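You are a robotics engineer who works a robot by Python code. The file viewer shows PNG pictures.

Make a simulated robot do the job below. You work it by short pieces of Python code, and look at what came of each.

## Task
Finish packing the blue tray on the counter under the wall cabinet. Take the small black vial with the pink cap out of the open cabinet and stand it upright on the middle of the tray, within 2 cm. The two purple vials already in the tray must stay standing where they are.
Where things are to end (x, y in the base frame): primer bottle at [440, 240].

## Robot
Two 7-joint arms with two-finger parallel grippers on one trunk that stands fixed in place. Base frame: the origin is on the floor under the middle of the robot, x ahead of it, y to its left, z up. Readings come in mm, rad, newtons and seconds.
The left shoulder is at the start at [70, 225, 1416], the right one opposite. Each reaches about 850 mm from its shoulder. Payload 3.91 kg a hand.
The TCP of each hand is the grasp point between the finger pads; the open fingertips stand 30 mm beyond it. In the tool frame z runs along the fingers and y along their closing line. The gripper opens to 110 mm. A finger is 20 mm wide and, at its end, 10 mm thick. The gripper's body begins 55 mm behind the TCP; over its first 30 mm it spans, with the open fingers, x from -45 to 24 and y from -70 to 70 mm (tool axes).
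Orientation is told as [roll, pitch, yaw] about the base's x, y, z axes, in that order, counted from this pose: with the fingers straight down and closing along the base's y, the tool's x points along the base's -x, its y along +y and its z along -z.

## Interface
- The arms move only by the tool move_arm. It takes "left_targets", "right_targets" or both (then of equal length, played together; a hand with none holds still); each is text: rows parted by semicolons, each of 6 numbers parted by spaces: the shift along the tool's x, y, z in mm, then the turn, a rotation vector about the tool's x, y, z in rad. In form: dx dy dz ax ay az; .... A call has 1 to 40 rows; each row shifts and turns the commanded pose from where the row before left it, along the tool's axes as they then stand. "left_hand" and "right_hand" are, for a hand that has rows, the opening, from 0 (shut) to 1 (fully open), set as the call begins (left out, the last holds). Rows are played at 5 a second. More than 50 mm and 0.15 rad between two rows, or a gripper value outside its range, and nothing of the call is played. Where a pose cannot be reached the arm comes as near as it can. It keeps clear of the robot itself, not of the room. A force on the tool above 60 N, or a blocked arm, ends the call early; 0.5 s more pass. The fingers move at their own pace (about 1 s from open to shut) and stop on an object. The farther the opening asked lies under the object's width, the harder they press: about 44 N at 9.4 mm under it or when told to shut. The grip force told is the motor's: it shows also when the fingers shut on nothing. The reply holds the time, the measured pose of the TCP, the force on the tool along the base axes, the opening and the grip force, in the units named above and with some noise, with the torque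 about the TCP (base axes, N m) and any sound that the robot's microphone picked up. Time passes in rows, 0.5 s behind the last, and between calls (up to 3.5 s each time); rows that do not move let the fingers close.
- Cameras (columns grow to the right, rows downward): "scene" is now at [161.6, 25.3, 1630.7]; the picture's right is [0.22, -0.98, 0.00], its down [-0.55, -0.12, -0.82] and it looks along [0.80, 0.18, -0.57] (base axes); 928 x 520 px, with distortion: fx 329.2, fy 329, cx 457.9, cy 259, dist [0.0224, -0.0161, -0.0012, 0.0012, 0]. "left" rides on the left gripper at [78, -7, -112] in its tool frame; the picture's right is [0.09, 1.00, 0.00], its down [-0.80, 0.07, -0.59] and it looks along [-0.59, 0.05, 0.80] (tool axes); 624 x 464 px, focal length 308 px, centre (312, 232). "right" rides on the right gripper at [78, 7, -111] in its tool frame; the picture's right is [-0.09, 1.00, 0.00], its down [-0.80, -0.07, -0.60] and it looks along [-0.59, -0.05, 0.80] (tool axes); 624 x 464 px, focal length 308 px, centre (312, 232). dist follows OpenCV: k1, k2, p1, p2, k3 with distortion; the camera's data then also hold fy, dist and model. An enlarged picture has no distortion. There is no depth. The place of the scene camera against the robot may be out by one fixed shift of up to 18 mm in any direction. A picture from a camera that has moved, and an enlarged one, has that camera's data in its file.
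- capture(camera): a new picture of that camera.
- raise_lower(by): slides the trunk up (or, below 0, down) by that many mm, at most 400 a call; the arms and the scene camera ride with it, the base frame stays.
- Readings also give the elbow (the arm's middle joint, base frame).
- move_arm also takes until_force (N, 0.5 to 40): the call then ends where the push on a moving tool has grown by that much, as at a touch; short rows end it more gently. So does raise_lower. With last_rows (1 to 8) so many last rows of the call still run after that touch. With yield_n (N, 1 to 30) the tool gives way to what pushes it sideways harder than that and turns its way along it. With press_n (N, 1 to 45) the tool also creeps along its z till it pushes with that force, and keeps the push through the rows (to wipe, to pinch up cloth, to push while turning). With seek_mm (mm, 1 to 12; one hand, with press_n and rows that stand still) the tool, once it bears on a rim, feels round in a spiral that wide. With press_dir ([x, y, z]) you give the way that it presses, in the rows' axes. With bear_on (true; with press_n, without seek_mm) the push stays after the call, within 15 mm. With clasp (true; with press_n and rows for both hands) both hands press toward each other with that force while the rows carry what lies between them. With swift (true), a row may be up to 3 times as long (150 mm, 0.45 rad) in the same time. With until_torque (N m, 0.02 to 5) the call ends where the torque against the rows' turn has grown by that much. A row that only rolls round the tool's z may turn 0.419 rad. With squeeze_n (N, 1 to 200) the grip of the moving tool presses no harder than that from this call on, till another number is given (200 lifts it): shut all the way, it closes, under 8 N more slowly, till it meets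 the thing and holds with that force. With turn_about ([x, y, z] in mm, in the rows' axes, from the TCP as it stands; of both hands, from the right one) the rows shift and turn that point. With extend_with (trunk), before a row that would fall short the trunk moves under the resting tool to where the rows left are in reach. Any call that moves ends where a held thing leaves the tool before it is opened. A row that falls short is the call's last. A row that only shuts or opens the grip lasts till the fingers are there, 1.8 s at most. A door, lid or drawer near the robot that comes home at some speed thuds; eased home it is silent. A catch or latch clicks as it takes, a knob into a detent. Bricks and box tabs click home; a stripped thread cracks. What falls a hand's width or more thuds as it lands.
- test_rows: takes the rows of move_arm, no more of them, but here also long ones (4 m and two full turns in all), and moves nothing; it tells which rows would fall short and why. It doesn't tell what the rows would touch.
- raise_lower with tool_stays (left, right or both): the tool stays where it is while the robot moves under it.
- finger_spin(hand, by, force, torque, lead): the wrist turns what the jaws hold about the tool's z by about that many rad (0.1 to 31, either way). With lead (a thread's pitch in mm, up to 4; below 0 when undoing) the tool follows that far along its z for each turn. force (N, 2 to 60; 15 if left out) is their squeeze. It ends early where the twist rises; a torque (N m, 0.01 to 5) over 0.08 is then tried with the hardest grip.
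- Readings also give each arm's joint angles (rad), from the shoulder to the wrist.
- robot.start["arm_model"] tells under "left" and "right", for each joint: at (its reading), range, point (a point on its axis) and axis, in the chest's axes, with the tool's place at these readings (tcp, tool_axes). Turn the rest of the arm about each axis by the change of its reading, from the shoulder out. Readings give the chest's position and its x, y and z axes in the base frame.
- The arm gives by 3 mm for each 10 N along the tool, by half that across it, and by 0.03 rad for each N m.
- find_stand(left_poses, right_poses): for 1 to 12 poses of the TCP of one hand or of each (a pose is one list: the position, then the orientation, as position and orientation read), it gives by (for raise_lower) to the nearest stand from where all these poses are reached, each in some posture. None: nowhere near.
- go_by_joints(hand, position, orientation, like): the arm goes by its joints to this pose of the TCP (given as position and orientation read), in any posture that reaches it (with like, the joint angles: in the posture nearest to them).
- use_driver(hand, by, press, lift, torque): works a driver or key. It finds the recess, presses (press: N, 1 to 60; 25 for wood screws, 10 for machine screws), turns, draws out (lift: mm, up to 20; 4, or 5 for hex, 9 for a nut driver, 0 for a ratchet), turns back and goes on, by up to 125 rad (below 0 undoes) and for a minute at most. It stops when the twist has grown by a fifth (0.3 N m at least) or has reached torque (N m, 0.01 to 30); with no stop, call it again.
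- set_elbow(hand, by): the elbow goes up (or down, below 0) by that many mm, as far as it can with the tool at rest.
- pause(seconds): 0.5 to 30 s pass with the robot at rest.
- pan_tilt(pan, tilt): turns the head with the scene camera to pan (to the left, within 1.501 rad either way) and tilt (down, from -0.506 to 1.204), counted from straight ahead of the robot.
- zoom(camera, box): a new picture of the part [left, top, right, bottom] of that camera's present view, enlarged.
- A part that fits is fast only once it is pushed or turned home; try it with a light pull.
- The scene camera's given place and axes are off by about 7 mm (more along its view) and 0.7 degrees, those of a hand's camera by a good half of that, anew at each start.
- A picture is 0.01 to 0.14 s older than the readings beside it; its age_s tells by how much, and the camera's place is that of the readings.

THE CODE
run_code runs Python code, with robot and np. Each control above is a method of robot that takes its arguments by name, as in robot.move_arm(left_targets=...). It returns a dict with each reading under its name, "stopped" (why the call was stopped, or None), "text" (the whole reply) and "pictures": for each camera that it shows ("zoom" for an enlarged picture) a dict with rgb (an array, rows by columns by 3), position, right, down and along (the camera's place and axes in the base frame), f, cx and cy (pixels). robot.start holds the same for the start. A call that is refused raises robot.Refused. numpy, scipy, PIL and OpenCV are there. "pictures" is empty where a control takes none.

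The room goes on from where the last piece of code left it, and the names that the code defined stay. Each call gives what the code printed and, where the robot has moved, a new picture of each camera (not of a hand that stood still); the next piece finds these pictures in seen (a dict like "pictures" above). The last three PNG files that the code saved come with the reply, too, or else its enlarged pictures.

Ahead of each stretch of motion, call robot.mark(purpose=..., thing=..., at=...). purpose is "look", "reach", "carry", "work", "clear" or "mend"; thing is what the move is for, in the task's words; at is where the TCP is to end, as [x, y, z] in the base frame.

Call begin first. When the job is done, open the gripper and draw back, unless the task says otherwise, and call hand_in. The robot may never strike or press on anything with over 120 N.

Request:
begin()

```text
The code runs in /workdir/runs/start0.
clock: 0.0
left_position: [231.7, 574.4, 1509.9]
left_orientation: [-0.001, -0.001, 0.0]
left_ft_force: [-0.1, 0.3, 0.3]
left_moment: [0.03, -0.04, -0.03]
left_gripper_width: 110.2
left_gripper_force: 0.1
left_joint angles: [2.962, 0.106, 1.672, 1.494, 1.307, 1.395, 2.976]
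left_elbow: [121.0, 276.2, 1707.6]
right_position: [429.5, -223.6, 1411.9]
right_orientation: [0.0, 0.001, -0.001]
right_ft_force: [0.3, -0.2, 0.7]
right_moment: [0.01, -0.03, -0.03]
right_gripper_width: 109.9
right_gripper_force: 0.0
right_joint angles: [-0.332, 2.555, 0.768, 1.829, -1.443, 0.916, 2.454]
right_elbow: [165.5, -383.3, 1653.3]
trunk travel left (down, up): [-911.0, 29.0]
chest position: [3.4, 0.5, 1415.7]
chest axes: [[1.0, 0.0, -0.0026], [0.0, 1.0, -0.0008], [0.0026, 0.0008, 1.0]]
head pan, tilt: [0.222, 0.599]
at 0 s; pictures: scene, right, left
```

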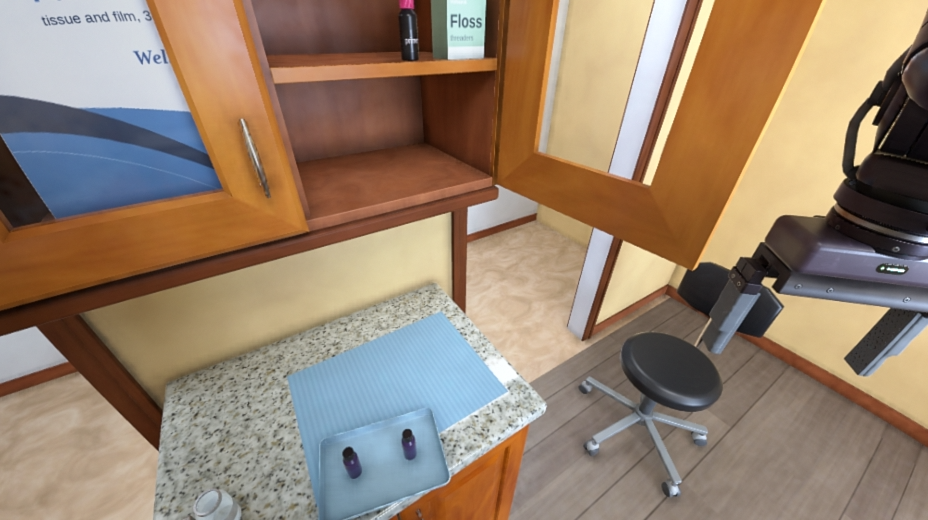

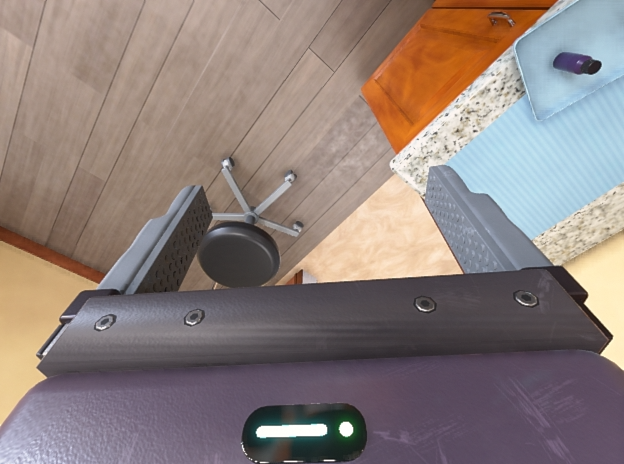

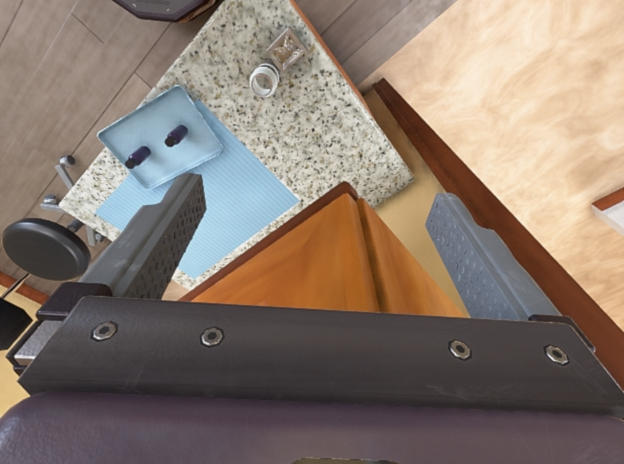

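```python
import json
s=robot.start
for k,v in s.items():
    if k not in('pictures',): print(k, v)
for c,p in s['pictures'].items():
    print(c,{k:v for k,v in p.items() if k!='rgb'})
z1=robot.zoom(camera='scene',box=[340,0,520,100])
z2=robot.zoom(camera='scene',box=[280,380,500,520])
print({k:v for k,v in z1['pictures']['zoom'].items() if k!='rgb'}, z1['pictures']['zoom']['rgb'].shape)
```

```text
stopped None
text clock: 0.0
left_position: [231.7, 574.4, 1509.9]
left_orientation: [-0.001, -0.001, 0.0]
left_ft_force: [-0.1, 0.3, 0.3]
left_moment: [0.03, -0.04, -0.03]
left_gripper_width: 110.2
left_gripper_force: 0.1
left_joint angles: [2.962, 0.106, 1.672, 1.494, 1.307, 1.395, 2.976]
left_elbow: [121.0, 276.2, 1707.6]
right_position: [429.5, -223.6, 1411.9]
right_orientation: [0.0, 0.001, -0.001]
right_ft_force: [0.3, -0.2, 0.7]
right_moment: [0.01, -0.03, -0.03]
right_gripper_width: 109.9
right_gripper_force: 0.0
right_joint angles: [-0.332, 2.555, 0.768, 1.829, -1.443, 0.916, 2.454]
right_elbow: [165.5, -383.3, 1653.3]
trunk travel left (down, up): [-911.0, 29.0]
chest position: [3.4, 0.5, 1415.7]
chest axes: [[1.0, 0.0, -0.0026], [0.0, 1.0, -0.0008], [0.0026, 0.0008, 1.0]]
head pan, tilt: [0.222, 0.599]
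clock 0.0
left_position [231.7, 574.4, 1509.9]
left_orientation [-0.001, -0.001, 0.0]
left_ft_force [-0.1, 0.3, 0.3]
left_moment [0.03, -0.04, -0.03]
left_gripper_width 110.2
left_gripper_force 0.1
left_joint angles [2.962, 0.106, 1.672, 1.494, 1.307, 1.395, 2.976]
left_elbow [121.0, 276.2, 1707.6]
right_position [429.5, -223.6, 1411.9]
right_orientation [0.0, 0.001, -0.001]
right_ft_force [0.3, -0.2, 0.7]
right_moment [0.01, -0.03, -0.03]
right_gripper_width 109.9
right_gripper_force 0.0
right_joint angles [-0.332, 2.555, 0.768, 1.829, -1.443, 0.916, 2.454]
right_elbow [165.5, -383.3, 1653.3]
trunk travel left (down, up) [-911.0, 29.0]
chest position [3.4, 0.5, 1415.7]
chest axes [[1.0, 0.0, -0.0026], [0.0, 1.0, -0.0008], [0.0026, 0.0008, 1.0]]
head pan, tilt [0.222, 0.599]
arm_model {'left': {'at': [2.96217, 0.10577, 1.6715, 1.49348, 1.30795, 1.39504, 2.97648], 'range': [[-1.15192, 2.96706], [-0.40143, 2.56563], [-2.56563, 2.56563], [0.03491, 2.51327], [-1.46608, 1.46608], [-2.00713, 2.00713], [-3.00197, 3.00197]], 'point': [[66.3, 153.9, 0.5], [66.3, 223.9, 0.5], [82.0, 233.4, 88.6], [120.3, 275.2, 291.8], [150.4, 559.2, 298.9], [223.3, 571.3, 286.1], [223.6, 571.4, 231.1]], 'axis': [[0.0, -1.0, -0.0008], [-0.9844, -0.0001, 0.1758], [-0.1748, -0.1049, -0.979], [-0.9813, 0.0999, 0.1645], [-0.1681, -0.0281, -0.9854], [-0.1643, 0.9864, -0.0001], [-0.0044, -0.0006, 1.0]], 'slides': [False, False, False, False, False, False, False], 'tcp': [224.2, 571.5, 96.1], 'tool_axes': [[-1.0, 0.0, -0.0044], [0.0, 1.0, 0.0006], [0.0044, 0.0006, -1.0]]}, 'right': {'at': [-0.33214, 2.55516, 0.76882, 1.8298, -1.44251, 0.91665, 2.45341], 'range': [[-1.15192, 2.96706], [-0.40143, 2.56563], [-2.56563, 2.56563], [0.03491, 2.51327], [-1.46608, 1.46608], [-2.00713, 2.00713], [-3.00197, 3.00197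]], 'point': [[66.3, -156.1, 0.2], [66.3, -226.1, 0.2], [90.5, -275.9, 71.1], [163.2, -380.7, 239.1], [374.5, -188.5, 233.9], [420.7, -226.3, 188.4], [420.9, -226.2, 133.4]], 'axis': [[0.0, -1.0, -0.0008], [-0.9462, -0.0002, 0.3235], [0.2695, -0.554, 0.7877], [-0.5292, 0.5982, 0.6018], [0.4666, -0.3872, 0.7952], [0.6352, 0.7723, 0.0034], [0.0043, 0.0009, -1.0]], 'slides': [False, False, False, False, False, False, False], 'tcp': [421.5, -226.1, -1.6], 'tool_axes': [[-1.0, 0.0001, -0.0043], [0.0001, 1.0, 0.0009], [0.0043, 0.0009, -1.0]]}}
scene {'position': array([ 161.6,   25.3, 1630.7]), 'right': array([ 2.190e-01, -9.757e-01,  2.000e-04]), 'down': array([-0.5522, -0.1241, -0.8244]), 'along': array([ 0.8044,  0.1805, -0.566 ]), 'f': 329.2, 'cx': 457.9, 'cy': 259.0, 'fy': 329.0, 'dist': array([ 0.0224, -0.0161, -0.0012,  0.0012,  0.    ]), 'model': 'radial', 'age_s': 0.053}
right {'position': array([ 350.4, -216.9, 1523.6]), 'right': array([ 8.88e-02,  9.96e-01, -7.00e-04]), 'down': array([ 0.802 , -0.071 ,  0.5931]), 'along': array([ 0.5908, -0.0532, -0.8051]), 'f': 308.5, 'cx': 312.0, 'cy': 232.0, 'age_s': 0.046}
left {'position': array([ 153.6,  568.2, 1621.6]), 'right': array([-0.0864,  0.9962,  0.0012]), 'down': array([0.801 , 0.0689, 0.5947]), 'along': array([ 0.5924,  0.0523, -0.8039]), 'f': 308.5, 'cx': 312.0, 'cy': 232.0, 'age_s': 0.029}
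{'position': array([ 161.6,   25.3, 1630.7]), 'right': array([ 2.190e-01, -9.757e-01,  2.000e-04]), 'down': array([-0.5522, -0.1241, -0.8244]), 'along': array([ 0.8044,  0.1805, -0.566 ]), 'f': 1706.9, 'cx': 608.4, 'cy': 1334.0, 'age_s': 0.053} (518, 928, 3)
at 0 s; pictures: 002_zoom.png, 003_zoom.png
```

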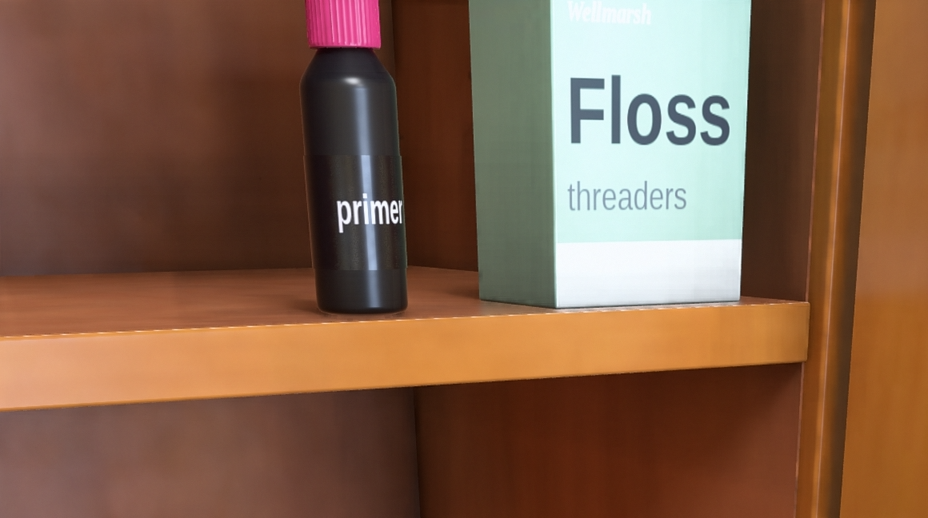

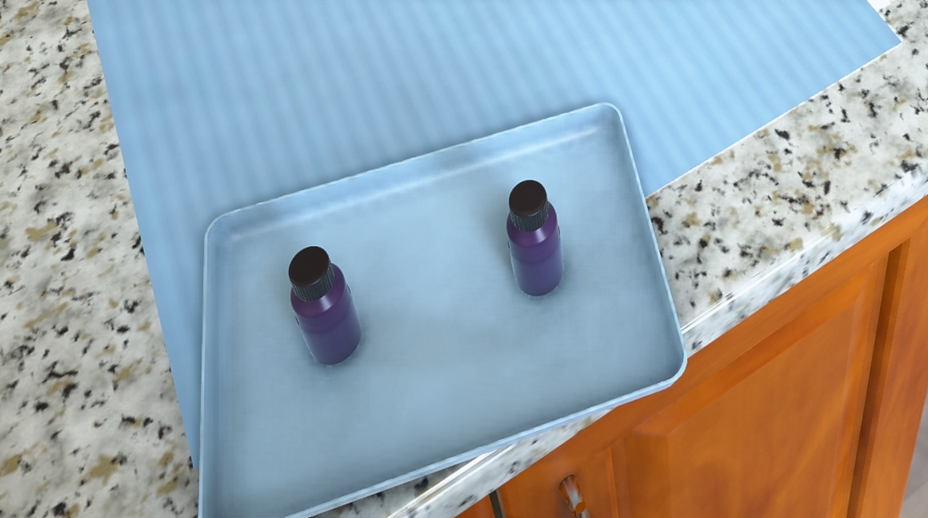

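```python
import cv2
from PIL import Image
from scipy.spatial.transform import Rotation as Rot
def ray(p,u,v):
    if 'dist' in p and p.get('dist') is not None:
        K=np.array([[p['f'],0,p['cx']],[0,p.get('fy',p['f']),p['cy']],[0,0,1]])
        x,y=cv2.undistortPoints(np.array([[[u,v]]],float),K,np.array(p['dist']))[0,0]
    else:
        x,y=(u-p['cx'])/p['f'],(v-p['cy'])/p['f']
    d=np.array(p['right'])*x+np.array(p['down'])*y+np.array(p['along'])
    return np.array(p['position'],float),d/np.linalg.norm(d)
def onz(p,u,v,z):
    o,d=ray(p,u,v); return o+d*(z-o[2])/d[2]
def tri(*rs):
    A=np.zeros((3,3));b=np.zeros(3)
    for o,d in rs:
        M=np.eye(3)-np.outer(d,d);A+=M;b+=M@o
    X=np.linalg.solve(A,b)
    return X.round(1),[round(float(np.linalg.norm(np.cross(X-o,d))),1) for o,d in rs]
def proj(p,X):
    q=np.array(X,float)-p['position']; c=np.array([q@p['right'],q@p['down'],q@p['along']])
    if 'dist' in p and p.get('dist') is not None:
        K=np.array([[p['f'],0,p['cx']],[0,p.get('fy',p['f']),p['cy']],[0,0,1]])
        return cv2.projectPoints(c[None],np.zeros(3),np.zeros(3),K,np.array(p['dist']))[0][0,0]
    return np.array([p['cx']+p['f']*c[0]/c[2],p['cy']+p['f']*c[1]/c[2]])
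np.set_printoptions(suppress=True,precision=3)
S0=s['pictures']['scene'];L0=s['pictures']['left'];R0=s['pictures']['right']
Zs_bottle=z1['pictures']['zoom'];Zs_tray=z2['pictures']['zoom']
Zl_tray=robot.zoom(camera='left',box=[80,70,240,200])['pictures']['zoom']
Zr_tray=robot.zoom(camera='right',box=[484,0,624,130])['pictures']['zoom']
Zl_cab=robot.zoom(camera='left',box=[160,150,480,330])['pictures']['zoom']
```

```text
at 0 s; pictures: 004_zoom.png, 005_zoom.png, 006_zoom.png
```

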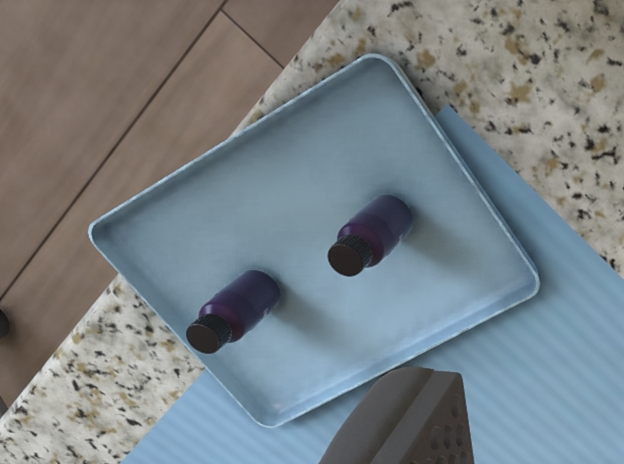

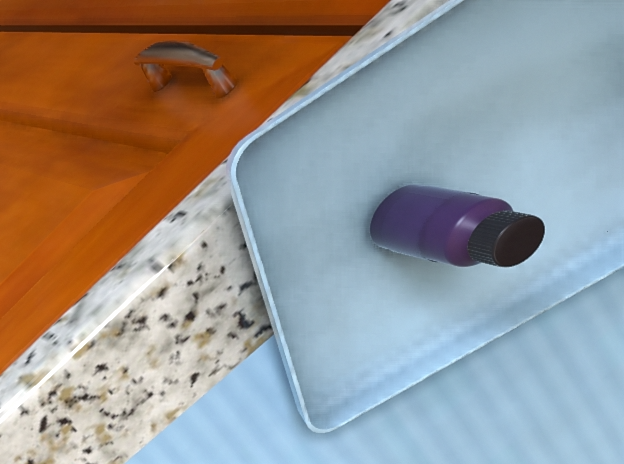

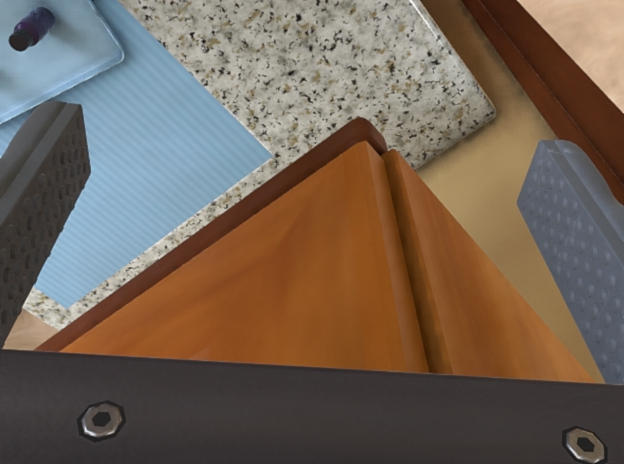

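```python
print('capR',tri(ray(Zs_tray,528,197),ray(Zl_tray,203,338),ray(Zr_tray,520,241)))
print('capR hands',tri(ray(Zl_tray,203,338),ray(Zr_tray,520,241)))
print('capL',tri(ray(Zs_tray,309,265),ray(Zl_tray,345,260)))
print('corner frontR',tri(ray(Zs_tray,683,373),ray(Zl_tray,90,231),ray(Zr_tray,232,158)))
print('corner backR',tri(ray(Zs_tray,613,105),ray(Zl_tray,269,428),ray(Zr_tray,313,431)))
print('corner backL',tri(ray(Zs_tray,210,223),ray(Zl_tray,539,287)))
print('mat backL',tri(ray(S0,288,377),ray(Zl_cab,273,157)))
print('mat backR',tri(ray(S0,441,311),ray(Zl_cab,68,308)))
print('mat frontR',tri(ray(Zs_tray,901,42),ray(L0,96,214),ray(R0,447,162)))
print('counter backL',tri(ray(S0,165,386),ray(Zl_cab,495,115)))
print('counter frontR',tri(ray(S0,546,405),ray(L0,59,206),ray(R0,391,164)))
```

```text
capR (array([465. , 197.9, 999.2]), [5.4, 2.6, 3.9])
capR hands (array([ 464.7,  201.5, 1001. ]), [0.3, 0.3])
capL (array([412.8, 290.6, 989.1]), [0.5, 0.5])
corner frontR (array([431.1, 106.3, 930.6]), [4.6, 1.7, 3.3])
corner backR (array([564.4, 185.5, 929.5]), [6.3, 3.5, 4.0])
corner backL (array([448.2, 385.1, 921. ]), [0.7, 0.7])
mat backL (array([588.3, 573.8, 891.7]), [2.1, 2.1])
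mat backR (array([909.3, 248.4, 896.4]), [2.3, 2.3])
mat frontR (array([642.4,  27.1, 931. ]), [15.5, 12.1, 12.2])
counter backL (array([499.6, 868.6, 885.5]), [3.0, 3.0])
counter frontR (array([643.2, -75. , 908.2]), [4.0, 6.7, 5.4])
at 0 s; pictures: none, as the robot has not moved
```

```python
Zs_cab=robot.zoom(camera='scene',box=[230,0,590,260])['pictures']['zoom']
Zs_door=robot.zoom(camera='scene',box=[470,0,870,300])['pictures']['zoom']
Image.fromarray(Zs_cab['rgb']).save('cab0.png');Image.fromarray(Zs_door['rgb']).save('door0.png')
robot.mark(purpose='look',thing='small black vial with the pink cap',at=s['left_position'])
r=robot.pan_tilt(pan=0.40,tilt=0.12)
print(r['text'])
```

```text
clock: 1.3
left_position: [231.6, 574.1, 1510.2]
left_orientation: [-0.001, 0.001, 0.0]
left_ft_force: [0.1, -0.3, 0.3]
left_moment: [0.01, -0.01, -0.02]
left_gripper_width: 110.2
left_gripper_force: 0.0
left_joint angles: [2.964, 0.106, 1.674, 1.492, 1.307, 1.398, 2.978]
left_elbow: [123.1, 274.4, 1706.8]
right_position: [429.4, -224.0, 1411.5]
right_orientation: [-0.001, 0.001, -0.001]
right_ft_force: [0.8, -0.1, -0.5]
right_moment: [0.01, 0.0, 0.01]
right_gripper_width: 109.9
right_gripper_force: 0.1
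right_joint angles: [-0.332, 2.555, 0.768, 1.831, -1.443, 0.916, 2.452]
right_elbow: [166.3, -380.6, 1653.4]
trunk travel left (down, up): [-911.0, 29.0]
chest position: [3.4, 0.5, 1415.7]
chest axes: [[1.0, 0.0, -0.0026], [0.0, 1.0, -0.0008], [0.0026, 0.0008, 1.0]]
head pan, tilt: [0.4, 0.12]
at 1 s; pictures: scene, cab0.png, door0.png
```

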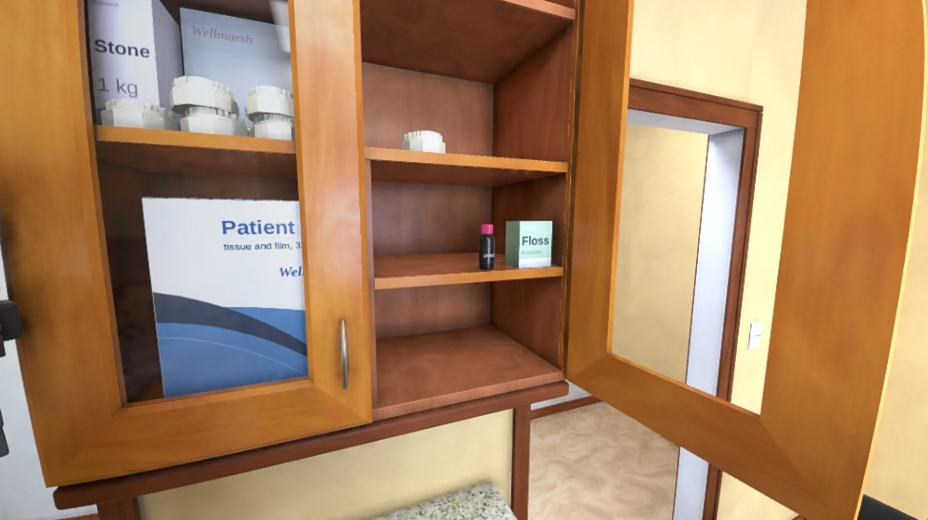

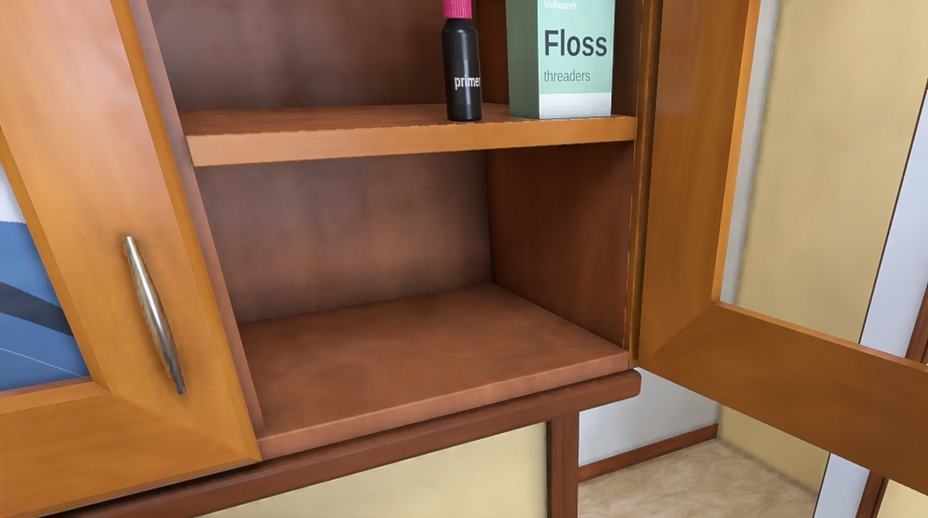

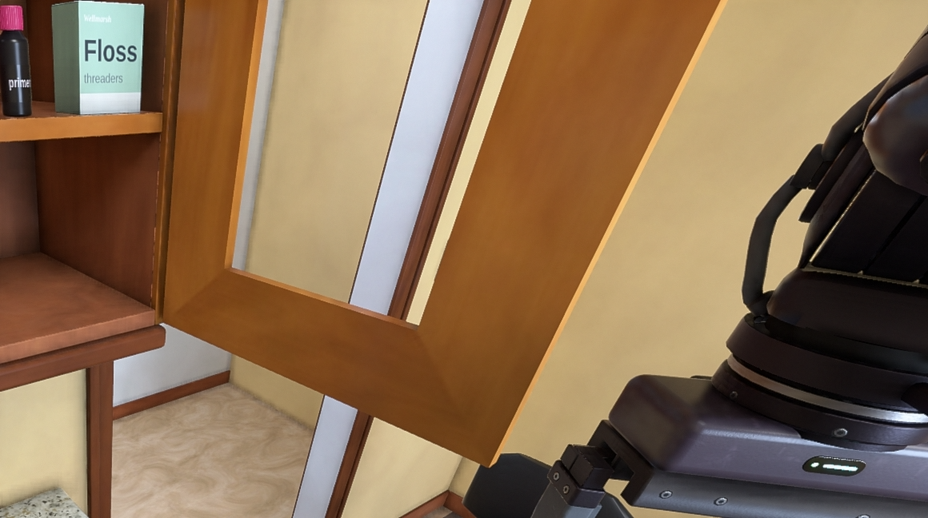

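```python
S1=seen['scene'];print({k:v for k,v in S1.items() if k!='rgb'})
Z1_b=robot.zoom(camera='scene',box=[440,200,600,290])['pictures']['zoom']
Z1_cab=robot.zoom(camera='scene',box=[330,130,630,440])['pictures']['zoom']
Z1_left=robot.zoom(camera='scene',box=[0,300,400,520])['pictures']['zoom']
```

```text
{'position': array([ 163.4,   47.4, 1686.4]), 'right': array([ 0.39 , -0.921, -0.   ]), 'down': array([-0.114, -0.048, -0.992]), 'along': array([ 0.914,  0.387, -0.123]), 'f': 329.2, 'cx': 457.9, 'cy': 259.0, 'fy': 329.0, 'dist': array([ 0.022, -0.016, -0.001,  0.001,  0.   ]), 'model': 'radial', 'age_s': 0.034}
at 1 s; pictures: 011_zoom.png, 012_zoom.png, 013_zoom.png
```

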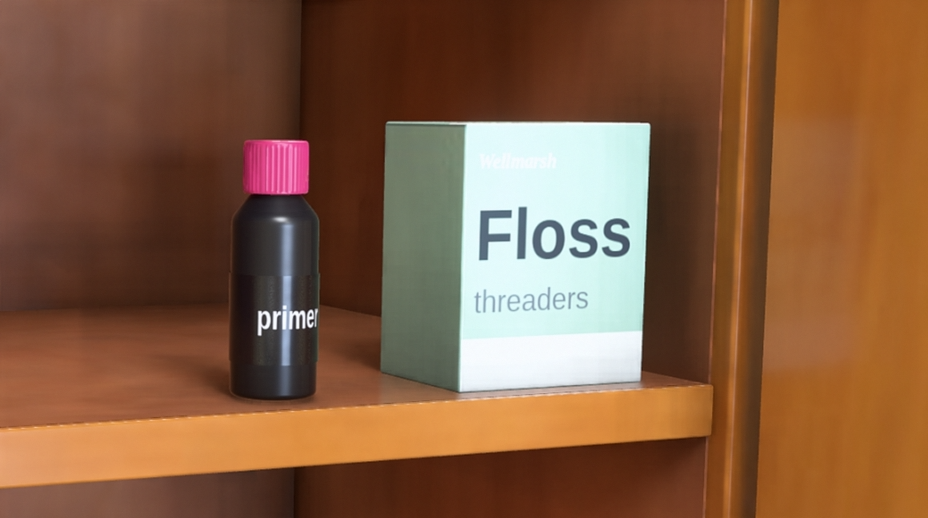

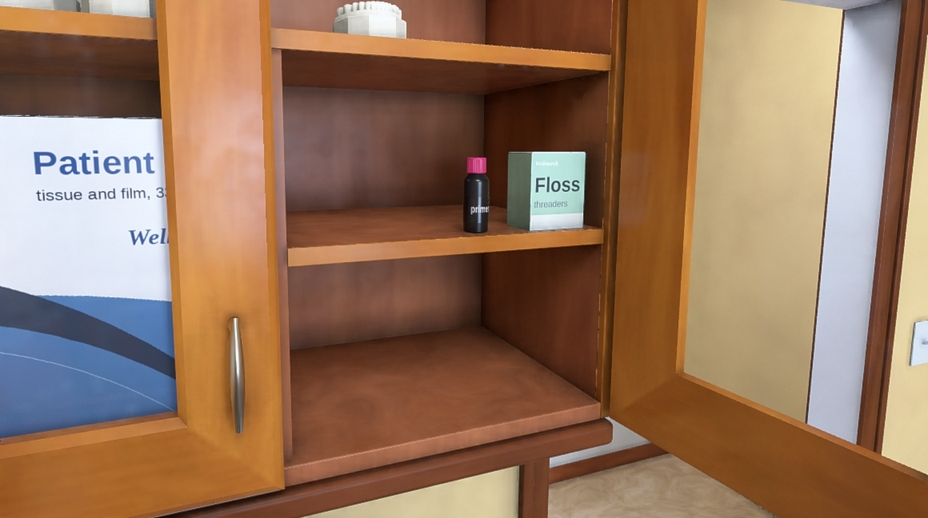

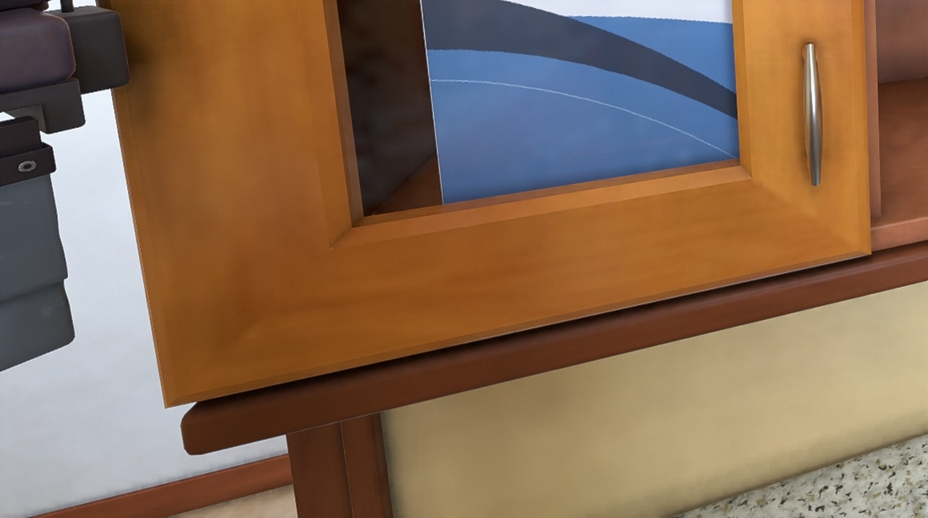

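```python
print('door BL',tri(ray(Z1_left,165,407),ray(Zl_cab,367,142)))
print('mould',tri(ray(Z1_left,186,452),ray(Zl_cab,360,117)))
print('door BR',tri(ray(Z1_left,871,254),ray(Zs_cab,262,462)))
print('bottle cap bottom',tri(ray(Z1_b,276,194),ray(Zs_bottle,345,47)))
print('bottle base front',tri(ray(Z1_b,273,400),ray(Zs_bottle,362,314)))
print('floss FL',tri(ray(Z1_b,459,392),ray(Zs_bottle,556,308)))
print('floss FR',tri(ray(Z1_b,640,381),ray(Zs_bottle,739,301)))
print('shelf R',tri(ray(Z1_b,712,385),ray(Zs_bottle,808,302)))
print('shelf L',tri(ray(Z1_cab,288,249),ray(Zs_cab,187,137)))
print('open door inner hinge',tri(ray(Z1_cab,684,372),ray(Zs_cab,720,302)))
print('open door inner far',tri(ray(S1,761,415),ray(Zs_door,419,325)))
for z in(1370,1380,1390,1400):
    a=onz(Z1_left,165,407,z);b=onz(Z1_left,871,254,z);b2=onz(Zs_cab,262,462,z)
    h=onz(Zs_door,163,322,z);e=onz(Zs_door,491,467,z)
    print(z,a,b,b2,np.degrees(np.arctan2(*(b-a)[[1,0]])),np.linalg.norm(b-a),'open',h,e,np.linalg.norm(e-h))
```

```text
door BL (array([ 283.7,  611.8, 1382. ]), [1.7, 1.7])
mould (array([ 287.5,  611.9, 1350.8]), [1.3, 1.3])
door BR (array([ 560.6,  362. , 1364.8]), [1.2, 1.2])
bottle cap bottom (array([ 746.9,  235.2, 1657.9]), [0.5, 0.5])
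bottle base front (array([ 740.4,  233.4, 1592. ]), [0.5, 0.5])
floss FL (array([ 781.4,  182.2, 1591.9]), [0.5, 0.5])
floss FR (array([ 831.2,  130.5, 1591.7]), [0.3, 0.3])
shelf R (array([ 829.7,  106.7, 1591.9]), [0.2, 0.2])
shelf L (array([ 588.1,  369.9, 1590.6]), [1.2, 1.2])
open door inner hinge (array([ 775.2,   16. , 1453.7]), [0.3, 0.3])
open door inner far (array([ 617.7, -130.2, 1465.1]), [0.5, 0.5])
1370 [ 286.571  632.304 1370.   ] [ 553.016  357.49  1370.   ] [ 553.985  354.895 1370.   ] -45.88573104363878 382.77332313526273 open [ 819.563   89.285 1370.   ] [ 574.511 -201.32  1370.   ] 380.1337409666329
1380 [ 282.678  613.817 1380.   ] [ 540.702  347.69  1380.   ] [ 538.933  342.252 1380.   ] -45.88573104363877 370.6755569173341 open [ 794.325   86.83  1380.   ] [ 558.672 -192.627 1380.   ] 365.5524697366124
1390 [ 278.785  595.331 1390.   ] [ 528.388  337.889 1390.   ] [ 523.882  329.61  1390.   ] -45.88573104363877 358.5777906994054 open [ 769.086   84.376 1390.   ] [ 542.834 -183.934 1390.   ] 350.971198506592
1400 [ 274.892  576.845 1400.   ] [ 516.074  328.089 1400.   ] [ 508.831  316.967 1400.   ] -45.88573104363876 346.4800244814768 open [ 743.848   81.922 1400.   ] [ 526.995 -175.242 1400.   ] 336.38992727657154
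at 1 s; pictures: none, as the robot has not moved
```

```python
from scipy.optimize import least_squares
AM=s['arm_model']
CH=np.array(s['chest position']);CA=np.array(s['chest axes']).T
def fk(hand,q,dz=0):
    m=AM[hand];R=np.eye(3);t=np.zeros(3);pts=[]
    for i in range(7):
        p=np.array(m['point'][i]);a=np.array(m['axis'][i]);a=a/np.linalg.norm(a)
        pts.append(R@p+t)
        Ri=Rot.from_rotvec(a*(q[i]-m['at'][i])).as_matrix()
        t=R@(p-Ri@p)+t;R=R@Ri
    tcp=R@np.array(m['tcp'])+t;Rt=R@np.array(m['tool_axes']).T
    c=CH+[0,0,dz]
    return CA@tcp+c,CA@Rt,np.array([CA@p+c for p in pts])
RD=np.diag([-1.,1,-1])
def R_of(rpy): return Rot.from_euler('xyz',rpy).as_matrix()@RD
def rpy_of(R): return Rot.from_matrix(R@RD).as_euler('xyz')
def Rg(psi,tilt,camup):
    psi,t=np.radians([psi,tilt])
    z=np.array([np.cos(t)*np.cos(psi),np.cos(t)*np.sin(psi),-np.sin(t)])
    x=np.array([np.sin(t)*np.cos(psi),np.sin(t)*np.sin(psi),np.cos(t)])*(1 if camup else -1)
    return np.c_[x,np.cross(z,x),z]
def ik(hand,P,R,q0,dz=0,w=0.5):
    rg=np.array(AM[hand]['range']);q0=np.clip(q0,rg[:,0]+1e-3,rg[:,1]-1e-3)
    def f(q):
        p,r,_=fk(hand,q,dz)
        return np.r_[p-P,300*Rot.from_matrix(r@R.T).as_rotvec(),w*(q-q0)]
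    o=least_squares(f,q0,bounds=(rg[:,0],rg[:,1]),max_nfev=80)
    return o.x,np.linalg.norm(o.fun[:6])
qL=np.array(r['left_joint angles']);qR=np.array(r['right_joint angles'])
print(fk('left',qL))
for hand in('left','right'):
  for camup in(0,1):
    for tilt in(15,25,40):
      for psi in (25,44):
        g=[725,222,1650,*rpy_of(Rg(psi,tilt,camup))];p=[432,235,972,*rpy_of(Rg(30,tilt,camup))]
        out=[]
        for poses in([g],[p],[g,p]):
            a=robot.find_stand(**{hand+'_poses':[[float(x) for x in pp] for pp in poses]})
            out.append(a.get('by') if isinstance(a,dict) else a)
        print(hand,camup,tilt,psi,out)
print(a)
```

```text
(array([ 228.017,  572.028, 1511.304]), array([[-1.   ,  0.   ,  0.001],
       [ 0.   ,  1.   ,  0.   ],
       [-0.001,  0.   , -1.   ]]), array([[  69.701,  154.4  , 1415.905],
       [  69.701,  224.4  , 1415.848],
       [  85.469,  233.991, 1503.927],
       [ 123.973,  275.997, 1707.047],
       [ 154.829,  559.916, 1714.133],
       [ 227.745,  571.893, 1701.306],
       [ 227.863,  571.974, 1646.305]]))
left 0 15 25 [0.0, 0.0, 0.0]
left 0 15 44 [0.0, 0.0, 0.0]
left 0 25 25 [0.0, 0.0, 0.0]
left 0 25 44 [None, 0.0, None]
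left 0 40 25 [None, 0.0, None]
left 0 40 44 [None, 0.0, None]
left 1 15 25 [0.0, 0.0, 0.0]
left 1 15 44 [0.0, 0.0, 0.0]
left 1 25 25 [0.0, 0.0, 0.0]
left 1 25 44 [None, 0.0, None]
left 1 40 25 [None, 0.0, None]
left 1 40 44 [None, 0.0, None]
right 0 15 25 [None, -100.0, None]
right 0 15 44 [None, -100.0, None]
right 0 25 25 [None, -100.0, None]
right 0 25 44 [None, -100.0, None]
right 0 40 25 [None, -100.0, None]
right 0 40 44 [None, -100.0, None]
right 1 15 25 [None, -100.0, None]
right 1 15 44 [None, -100.0, None]
right 1 25 25 [None, -100.0, None]
right 1 25 44 [None, -100.0, None]
right 1 40 25 [None, -100.0, None]
right 1 40 44 [None, -100.0, None]
{'stopped': None, 'text': 'by: None', 'by': None, 'pictures': {}}
at 1 s; pictures: scene
```

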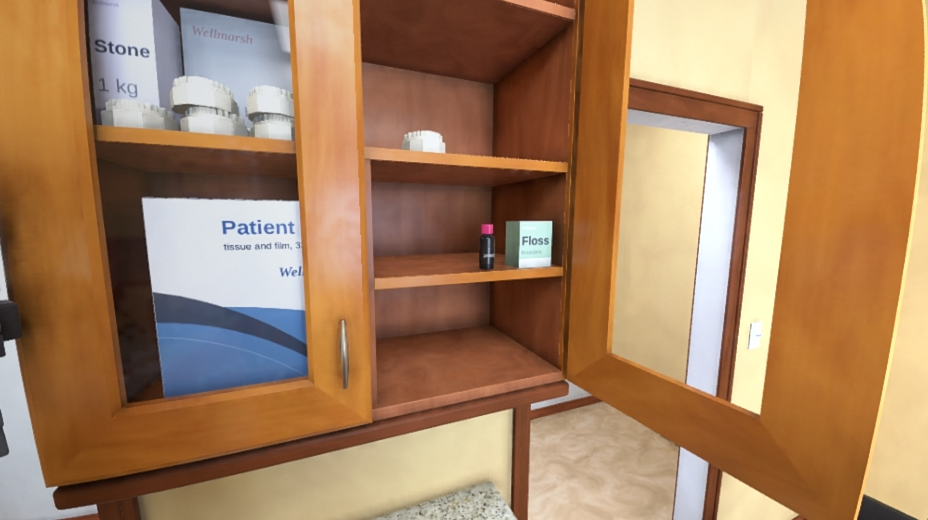

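```python
rng=np.random.default_rng(0)
RG=np.array(AM['left']['range'])
nW=np.array([np.cos(np.radians(44.1)),np.sin(np.radians(44.1)),0]);uW=np.array([-nW[1],nW[0],0])
def sols(P,R,n=30,dz=0):
    out=[]
    for i in range(n):
        q,e=ik('left',np.array(P,float),R,rng.uniform(RG[:,0],RG[:,1]),dz,w=0.05)
        if e<1: out.append(q)
    return sorted(out,key=lambda q:q[0])
for name,P,R in [('grasp up',[725,228,1650],Rg(15,22,1)),('grasp dn',[725,228,1650],Rg(15,22,0)),('place up',[432,235,972],Rg(30,22,1)),('pre dn',[600,200,1660],Rg(15,22,0))]:
    print(name)
    for q in sols(P,R,20):
        pts=fk('left',q)[2]
        print(q.round(2),'elbow',pts[3].round(),'n',round(pts[3]@nW),'j5',pts[4].round())
```

```text
grasp up
[ 1.53  0.12 -0.34  1.15  0.24 -1.52 -3.  ] elbow [ 369.  253. 1422.] n 441 j5 [ 522.  184. 1654.]
[ 1.53  0.12 -0.34  1.15  0.24 -1.52 -3.  ] elbow [ 369.  253. 1422.] n 441 j5 [ 522.  184. 1654.]
[ 1.55  0.07 -0.36  1.11  0.55 -1.5   3.  ] elbow [ 370.  240. 1428.] n 432 j5 [ 526.  164. 1654.]
[ 1.55  0.16 -0.29  1.15 -0.3  -1.52 -2.53] elbow [ 367.  267. 1429.] n 449 j5 [ 518.  217. 1666.]
[ 1.55  0.17 -0.29  1.14 -0.35 -1.52 -2.48] elbow [ 367.  268. 1430.] n 450 j5 [ 518.  220. 1668.]
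[ 1.81 -0.38  0.42  0.83  1.3  -0.76  1.88] elbow [ 340.  122. 1500.] n 329 j5 [ 513.  120. 1727.]
[ 2.02  0.35 -0.99  0.83 -1.3  -0.89 -1.27] elbow [ 325.  311. 1550.] n 449 j5 [ 505.  227. 1755.]
[ 2.23  0.36 -1.5   0.85 -1.26 -0.49 -1.02] elbow [ 296.  313. 1593.] n 430 j5 [ 495.  198. 1763.]
[ 2.64  0.15 -2.57  1.04 -0.82  0.24 -0.41] elbow [ 226.  259. 1670.] n 343 j5 [ 485.  157. 1733.]
grasp dn
[ 1.56  0.17 -0.29  1.14 -0.37 -1.51  0.67] elbow [ 367.  269. 1431.] n 450 j5 [ 518.  221. 1669.]
[ 1.71  0.23 -0.38  0.98 -0.99 -1.4   1.3 ] elbow [ 358.  286. 1474.] n 456 j5 [ 518.  246. 1708.]
[ 1.73  0.24 -0.41  0.95 -1.05 -1.37  1.37] elbow [ 356.  289. 1481.] n 457 j5 [ 518.  247. 1713.]
[ 1.83 -0.4   0.5   0.83  1.29 -0.69 -1.31] elbow [ 335.  116. 1505.] n 322 j5 [ 510.  123. 1731.]
[ 1.95  0.33 -0.84  0.84 -1.28 -1.01  1.79] elbow [ 333.  308. 1536.] n 453 j5 [ 508.  234. 1749.]
[ 1.97  0.33 -0.87  0.83 -1.29 -0.99  1.81] elbow [ 331.  308. 1539.] n 452 j5 [ 508.  233. 1750.]
place up
[-0.52 -0.4  -0.05  1.82  0.46  0.03  2.91] elbow [ -50.  106. 1167.] n 38 j5 [ 220.  113. 1073.]
[-0.51 -0.28 -0.15  1.81  0.59 -0.01  3.  ] elbow [ -53.  139. 1155.] n 59 j5 [ 219.  112. 1071.]
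[-0.51 -0.28 -0.15  1.81  0.59 -0.01  3.  ] elbow [ -53.  139. 1155.] n 59 j5 [ 219.  112. 1071.]
[-0.51 -0.28 -0.15  1.81  0.59 -0.01  3.  ] elbow [ -53.  139. 1155.] n 59 j5 [ 219.  112. 1071.]
[-0.51 -0.28 -0.15  1.81  0.59 -0.01  3.  ] elbow [ -53.  139. 1155.] n 59 j5 [ 219.  112. 1071.]
[-0.26  0.29 -0.7   1.73  1.18 -0.35 -2.89] elbow [   9.  298. 1131.] n 214 j5 [ 212.  115. 1047.]
[ 0.79  0.61 -1.71  1.67 -1.47 -1.89  0.41] elbow [ 250.  381. 1233.] n 445 j5 [ 334.  145. 1095.]
[ 0.92  0.62 -1.89  1.72 -1.22 -1.81  0.27] elbow [ 268.  384. 1257.] n 460 j5 [ 326.  151. 1102.]
[ 1.1   0.63 -2.15  1.8  -0.72 -1.73 -0.05] elbow [ 290.  387. 1291.] n 477 j5 [ 311.  170. 1107.]
[ 1.28  0.52 -2.57  1.83  0.31 -1.71 -0.74] elbow [ 319.  365. 1324.] n 483 j5 [ 281.  205. 1090.]
pre dn
[ 1.42  0.09 -0.2   1.62 -0.33 -1.91  0.58] elbow [ 368.  247. 1392.] n 437 j5 [ 420.  192. 1667.]
[ 1.43  0.12 -0.25  1.63 -0.19 -1.9   0.49] elbow [ 368.  256. 1392.] n 442 j5 [ 420.  186. 1664.]
[ 1.43  0.14 -0.29  1.63 -0.09 -1.9   0.43] elbow [ 367.  262. 1393.] n 446 j5 [ 420.  182. 1662.]
[ 1.44  0.17 -0.34  1.63  0.04 -1.9   0.35] elbow [ 366.  269. 1395.] n 450 j5 [ 421.  177. 1660.]
[ 1.48  0.23 -0.46  1.62  0.34 -1.91  0.15] elbow [ 364.  285. 1406.] n 460 j5 [ 424.  164. 1657.]
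[ 1.53  0.28 -0.58  1.59  0.61 -1.93 -0.03] elbow [ 361.  298. 1420.] n 467 j5 [ 429.  152. 1656.]
[ 2.57  0.51 -1.76  1.41 -1.47 -0.26  2.6 ] elbow [ 220.  354. 1642.] n 404 j5 [ 368.  148. 1773.]
[ 2.57  0.51 -1.76  1.41 -1.47 -0.26  2.6 ] elbow [ 220.  354. 1642.] n 404 j5 [ 368.  148. 1773.]
[ 2.63  0.5  -1.86  1.42 -1.42 -0.2   2.63] elbow [ 209.  351. 1651.] n 394 j5 [ 367.  145. 1770.]
at 1 s; pictures: none, as the robot has not moved
```

```python
from scipy.spatial.transform import Slerp
def rows_from(P0,R0_,poses):
    out=[];P,R=np.array(P0,float),R0_
    for Pn,Rn in poses:
        d=R.T@(np.array(Pn,float)-P);a=Rot.from_matrix(R.T@Rn).as_rotvec()
        out.append(np.r_[d,a]);P,R=np.array(Pn,float),Rn
    return out
def txt(rows): return '; '.join(' '.join(f'{x:.4f}' for x in r_) for r_ in rows)
def lin(P0,R0_,wps,ds=45,da=0.14):
    out=[];P,R=np.array(P0,float),R0_
    for Pn,Rn in wps:
        Pn=np.array(Pn,float);ang=Rot.from_matrix(R.T@Rn).magnitude()
        n=int(max(1,np.ceil(np.linalg.norm(Pn-P)/ds),np.ceil(ang/da)))
        sl=Slerp([0,1],Rot.from_matrix([R,Rn]))
        for i in range(1,n+1): out.append((P+(Pn-P)*i/n,sl(i/n).as_matrix()))
        P,R=Pn,Rn
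    return out
PL=np.array(r['left_position']);RL=R_of(r['left_orientation'])
def test(wps,P=None,R=None):
    P=PL if P is None else P;R=RL if R is None else R
    t=robot.test_rows(left_targets=txt(rows_from(P,R,wps)));return t
t=test(lin(PL,RL,[([210,500,1510],RL),([400,300,1580],Rg(0,55,0)),([600,200,1660],Rg(15,22,0))]))
print(t)
qpre=np.array([1.44,0.17,-0.34,1.63,0.04,-1.9,0.35])
for a in np.linspace(0,1,11):
    q=qL+(qpre-qL)*a;p,R,pts=fk('left',q);print(round(a,1),p.round(),round(p@nW),R[:,2].round(2),pts[3].round(),pts[4].round(),pts[5].round())
```

```text
{'stopped': None, 'text': 'left hand would fall short: row 3, 4, 5, 6, 7, 8, 9, 10, 11, 12, 13, 14, 15 (row 3: joint 1, 7 at its end (1 is at the shoulder); short by 22.0 mm and 0.035 rad; another posture of the arm reaches the last pose; with extend_with the robot looks for a place from which the rows are in reach)', 'left hand would fall short': 'row 3, 4, 5, 6, 7, 8, 9, 10, 11, 12, 13, 14, 15 (row 3: joint 1, 7 at its end (1 is at the shoulder); short by 22.0 mm and 0.035 rad; another posture of the arm reaches the last pose; with extend_with the robot looks for a place from which the rows are in reach)', 'pictures': {}}
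0.0 [ 228.  572. 1511.] 562 [ 0.  0. -1.] [ 124.  276. 1707.] [ 155.  560. 1714.] [ 228.  572. 1701.]
0.1 [ 222.  632. 1503.] 600 [ 0.11  0.18 -0.98] [ 164.  278. 1696.] [ 140.  562. 1712.] [ 202.  597. 1688.]
0.2 [ 192.  700. 1529.] 625 [ 0.11  0.49 -0.87] [ 202.  279. 1681.] [ 128.  552. 1721.] [ 172.  607. 1693.]
0.3 [ 151.  749. 1601.] 630 [ 0.02  0.79 -0.61] [ 237.  279. 1659.] [ 127.  530. 1740.] [ 148.  598. 1716.]
0.4 [ 125.  757. 1712.] 617 [-0.07  0.98 -0.2 ] [ 270.  279. 1634.] [ 139.  498. 1762.] [ 138.  572. 1751.]
0.5 [ 142.  712. 1838.] 598 [-0.03  0.97  0.25] [ 299.  278. 1603.] [ 166.  456. 1783.] [ 148.  528. 1791.]
0.6 [ 215.  617. 1938.] 584 [0.18 0.78 0.6 ] [ 324.  277. 1568.] [ 207.  406. 1794.] [ 180.  469. 1825.]
0.7 [ 331.  493. 1975.] 581 [0.52 0.5  0.69] [ 344.  275. 1529.] [ 259.  351. 1791.] [ 232.  397. 1843.]
0.8 [ 457.  367. 1929.] 583 [0.83 0.26 0.49] [ 358.  273. 1487.] [ 316.  292. 1769.] [ 298.  318. 1837.]
0.9 [ 555.  264. 1813.] 582 [0.99 0.16 0.07] [ 366.  271. 1442.] [ 373.  233. 1725.] [ 368.  234. 1800.]
1.0 [ 599.  198. 1660.] 568 [ 0.9   0.24 -0.38] [ 366.  269. 1396.] [ 421.  175. 1660.] [ 429.  153. 1731.]
at 1 s; pictures: scene
```

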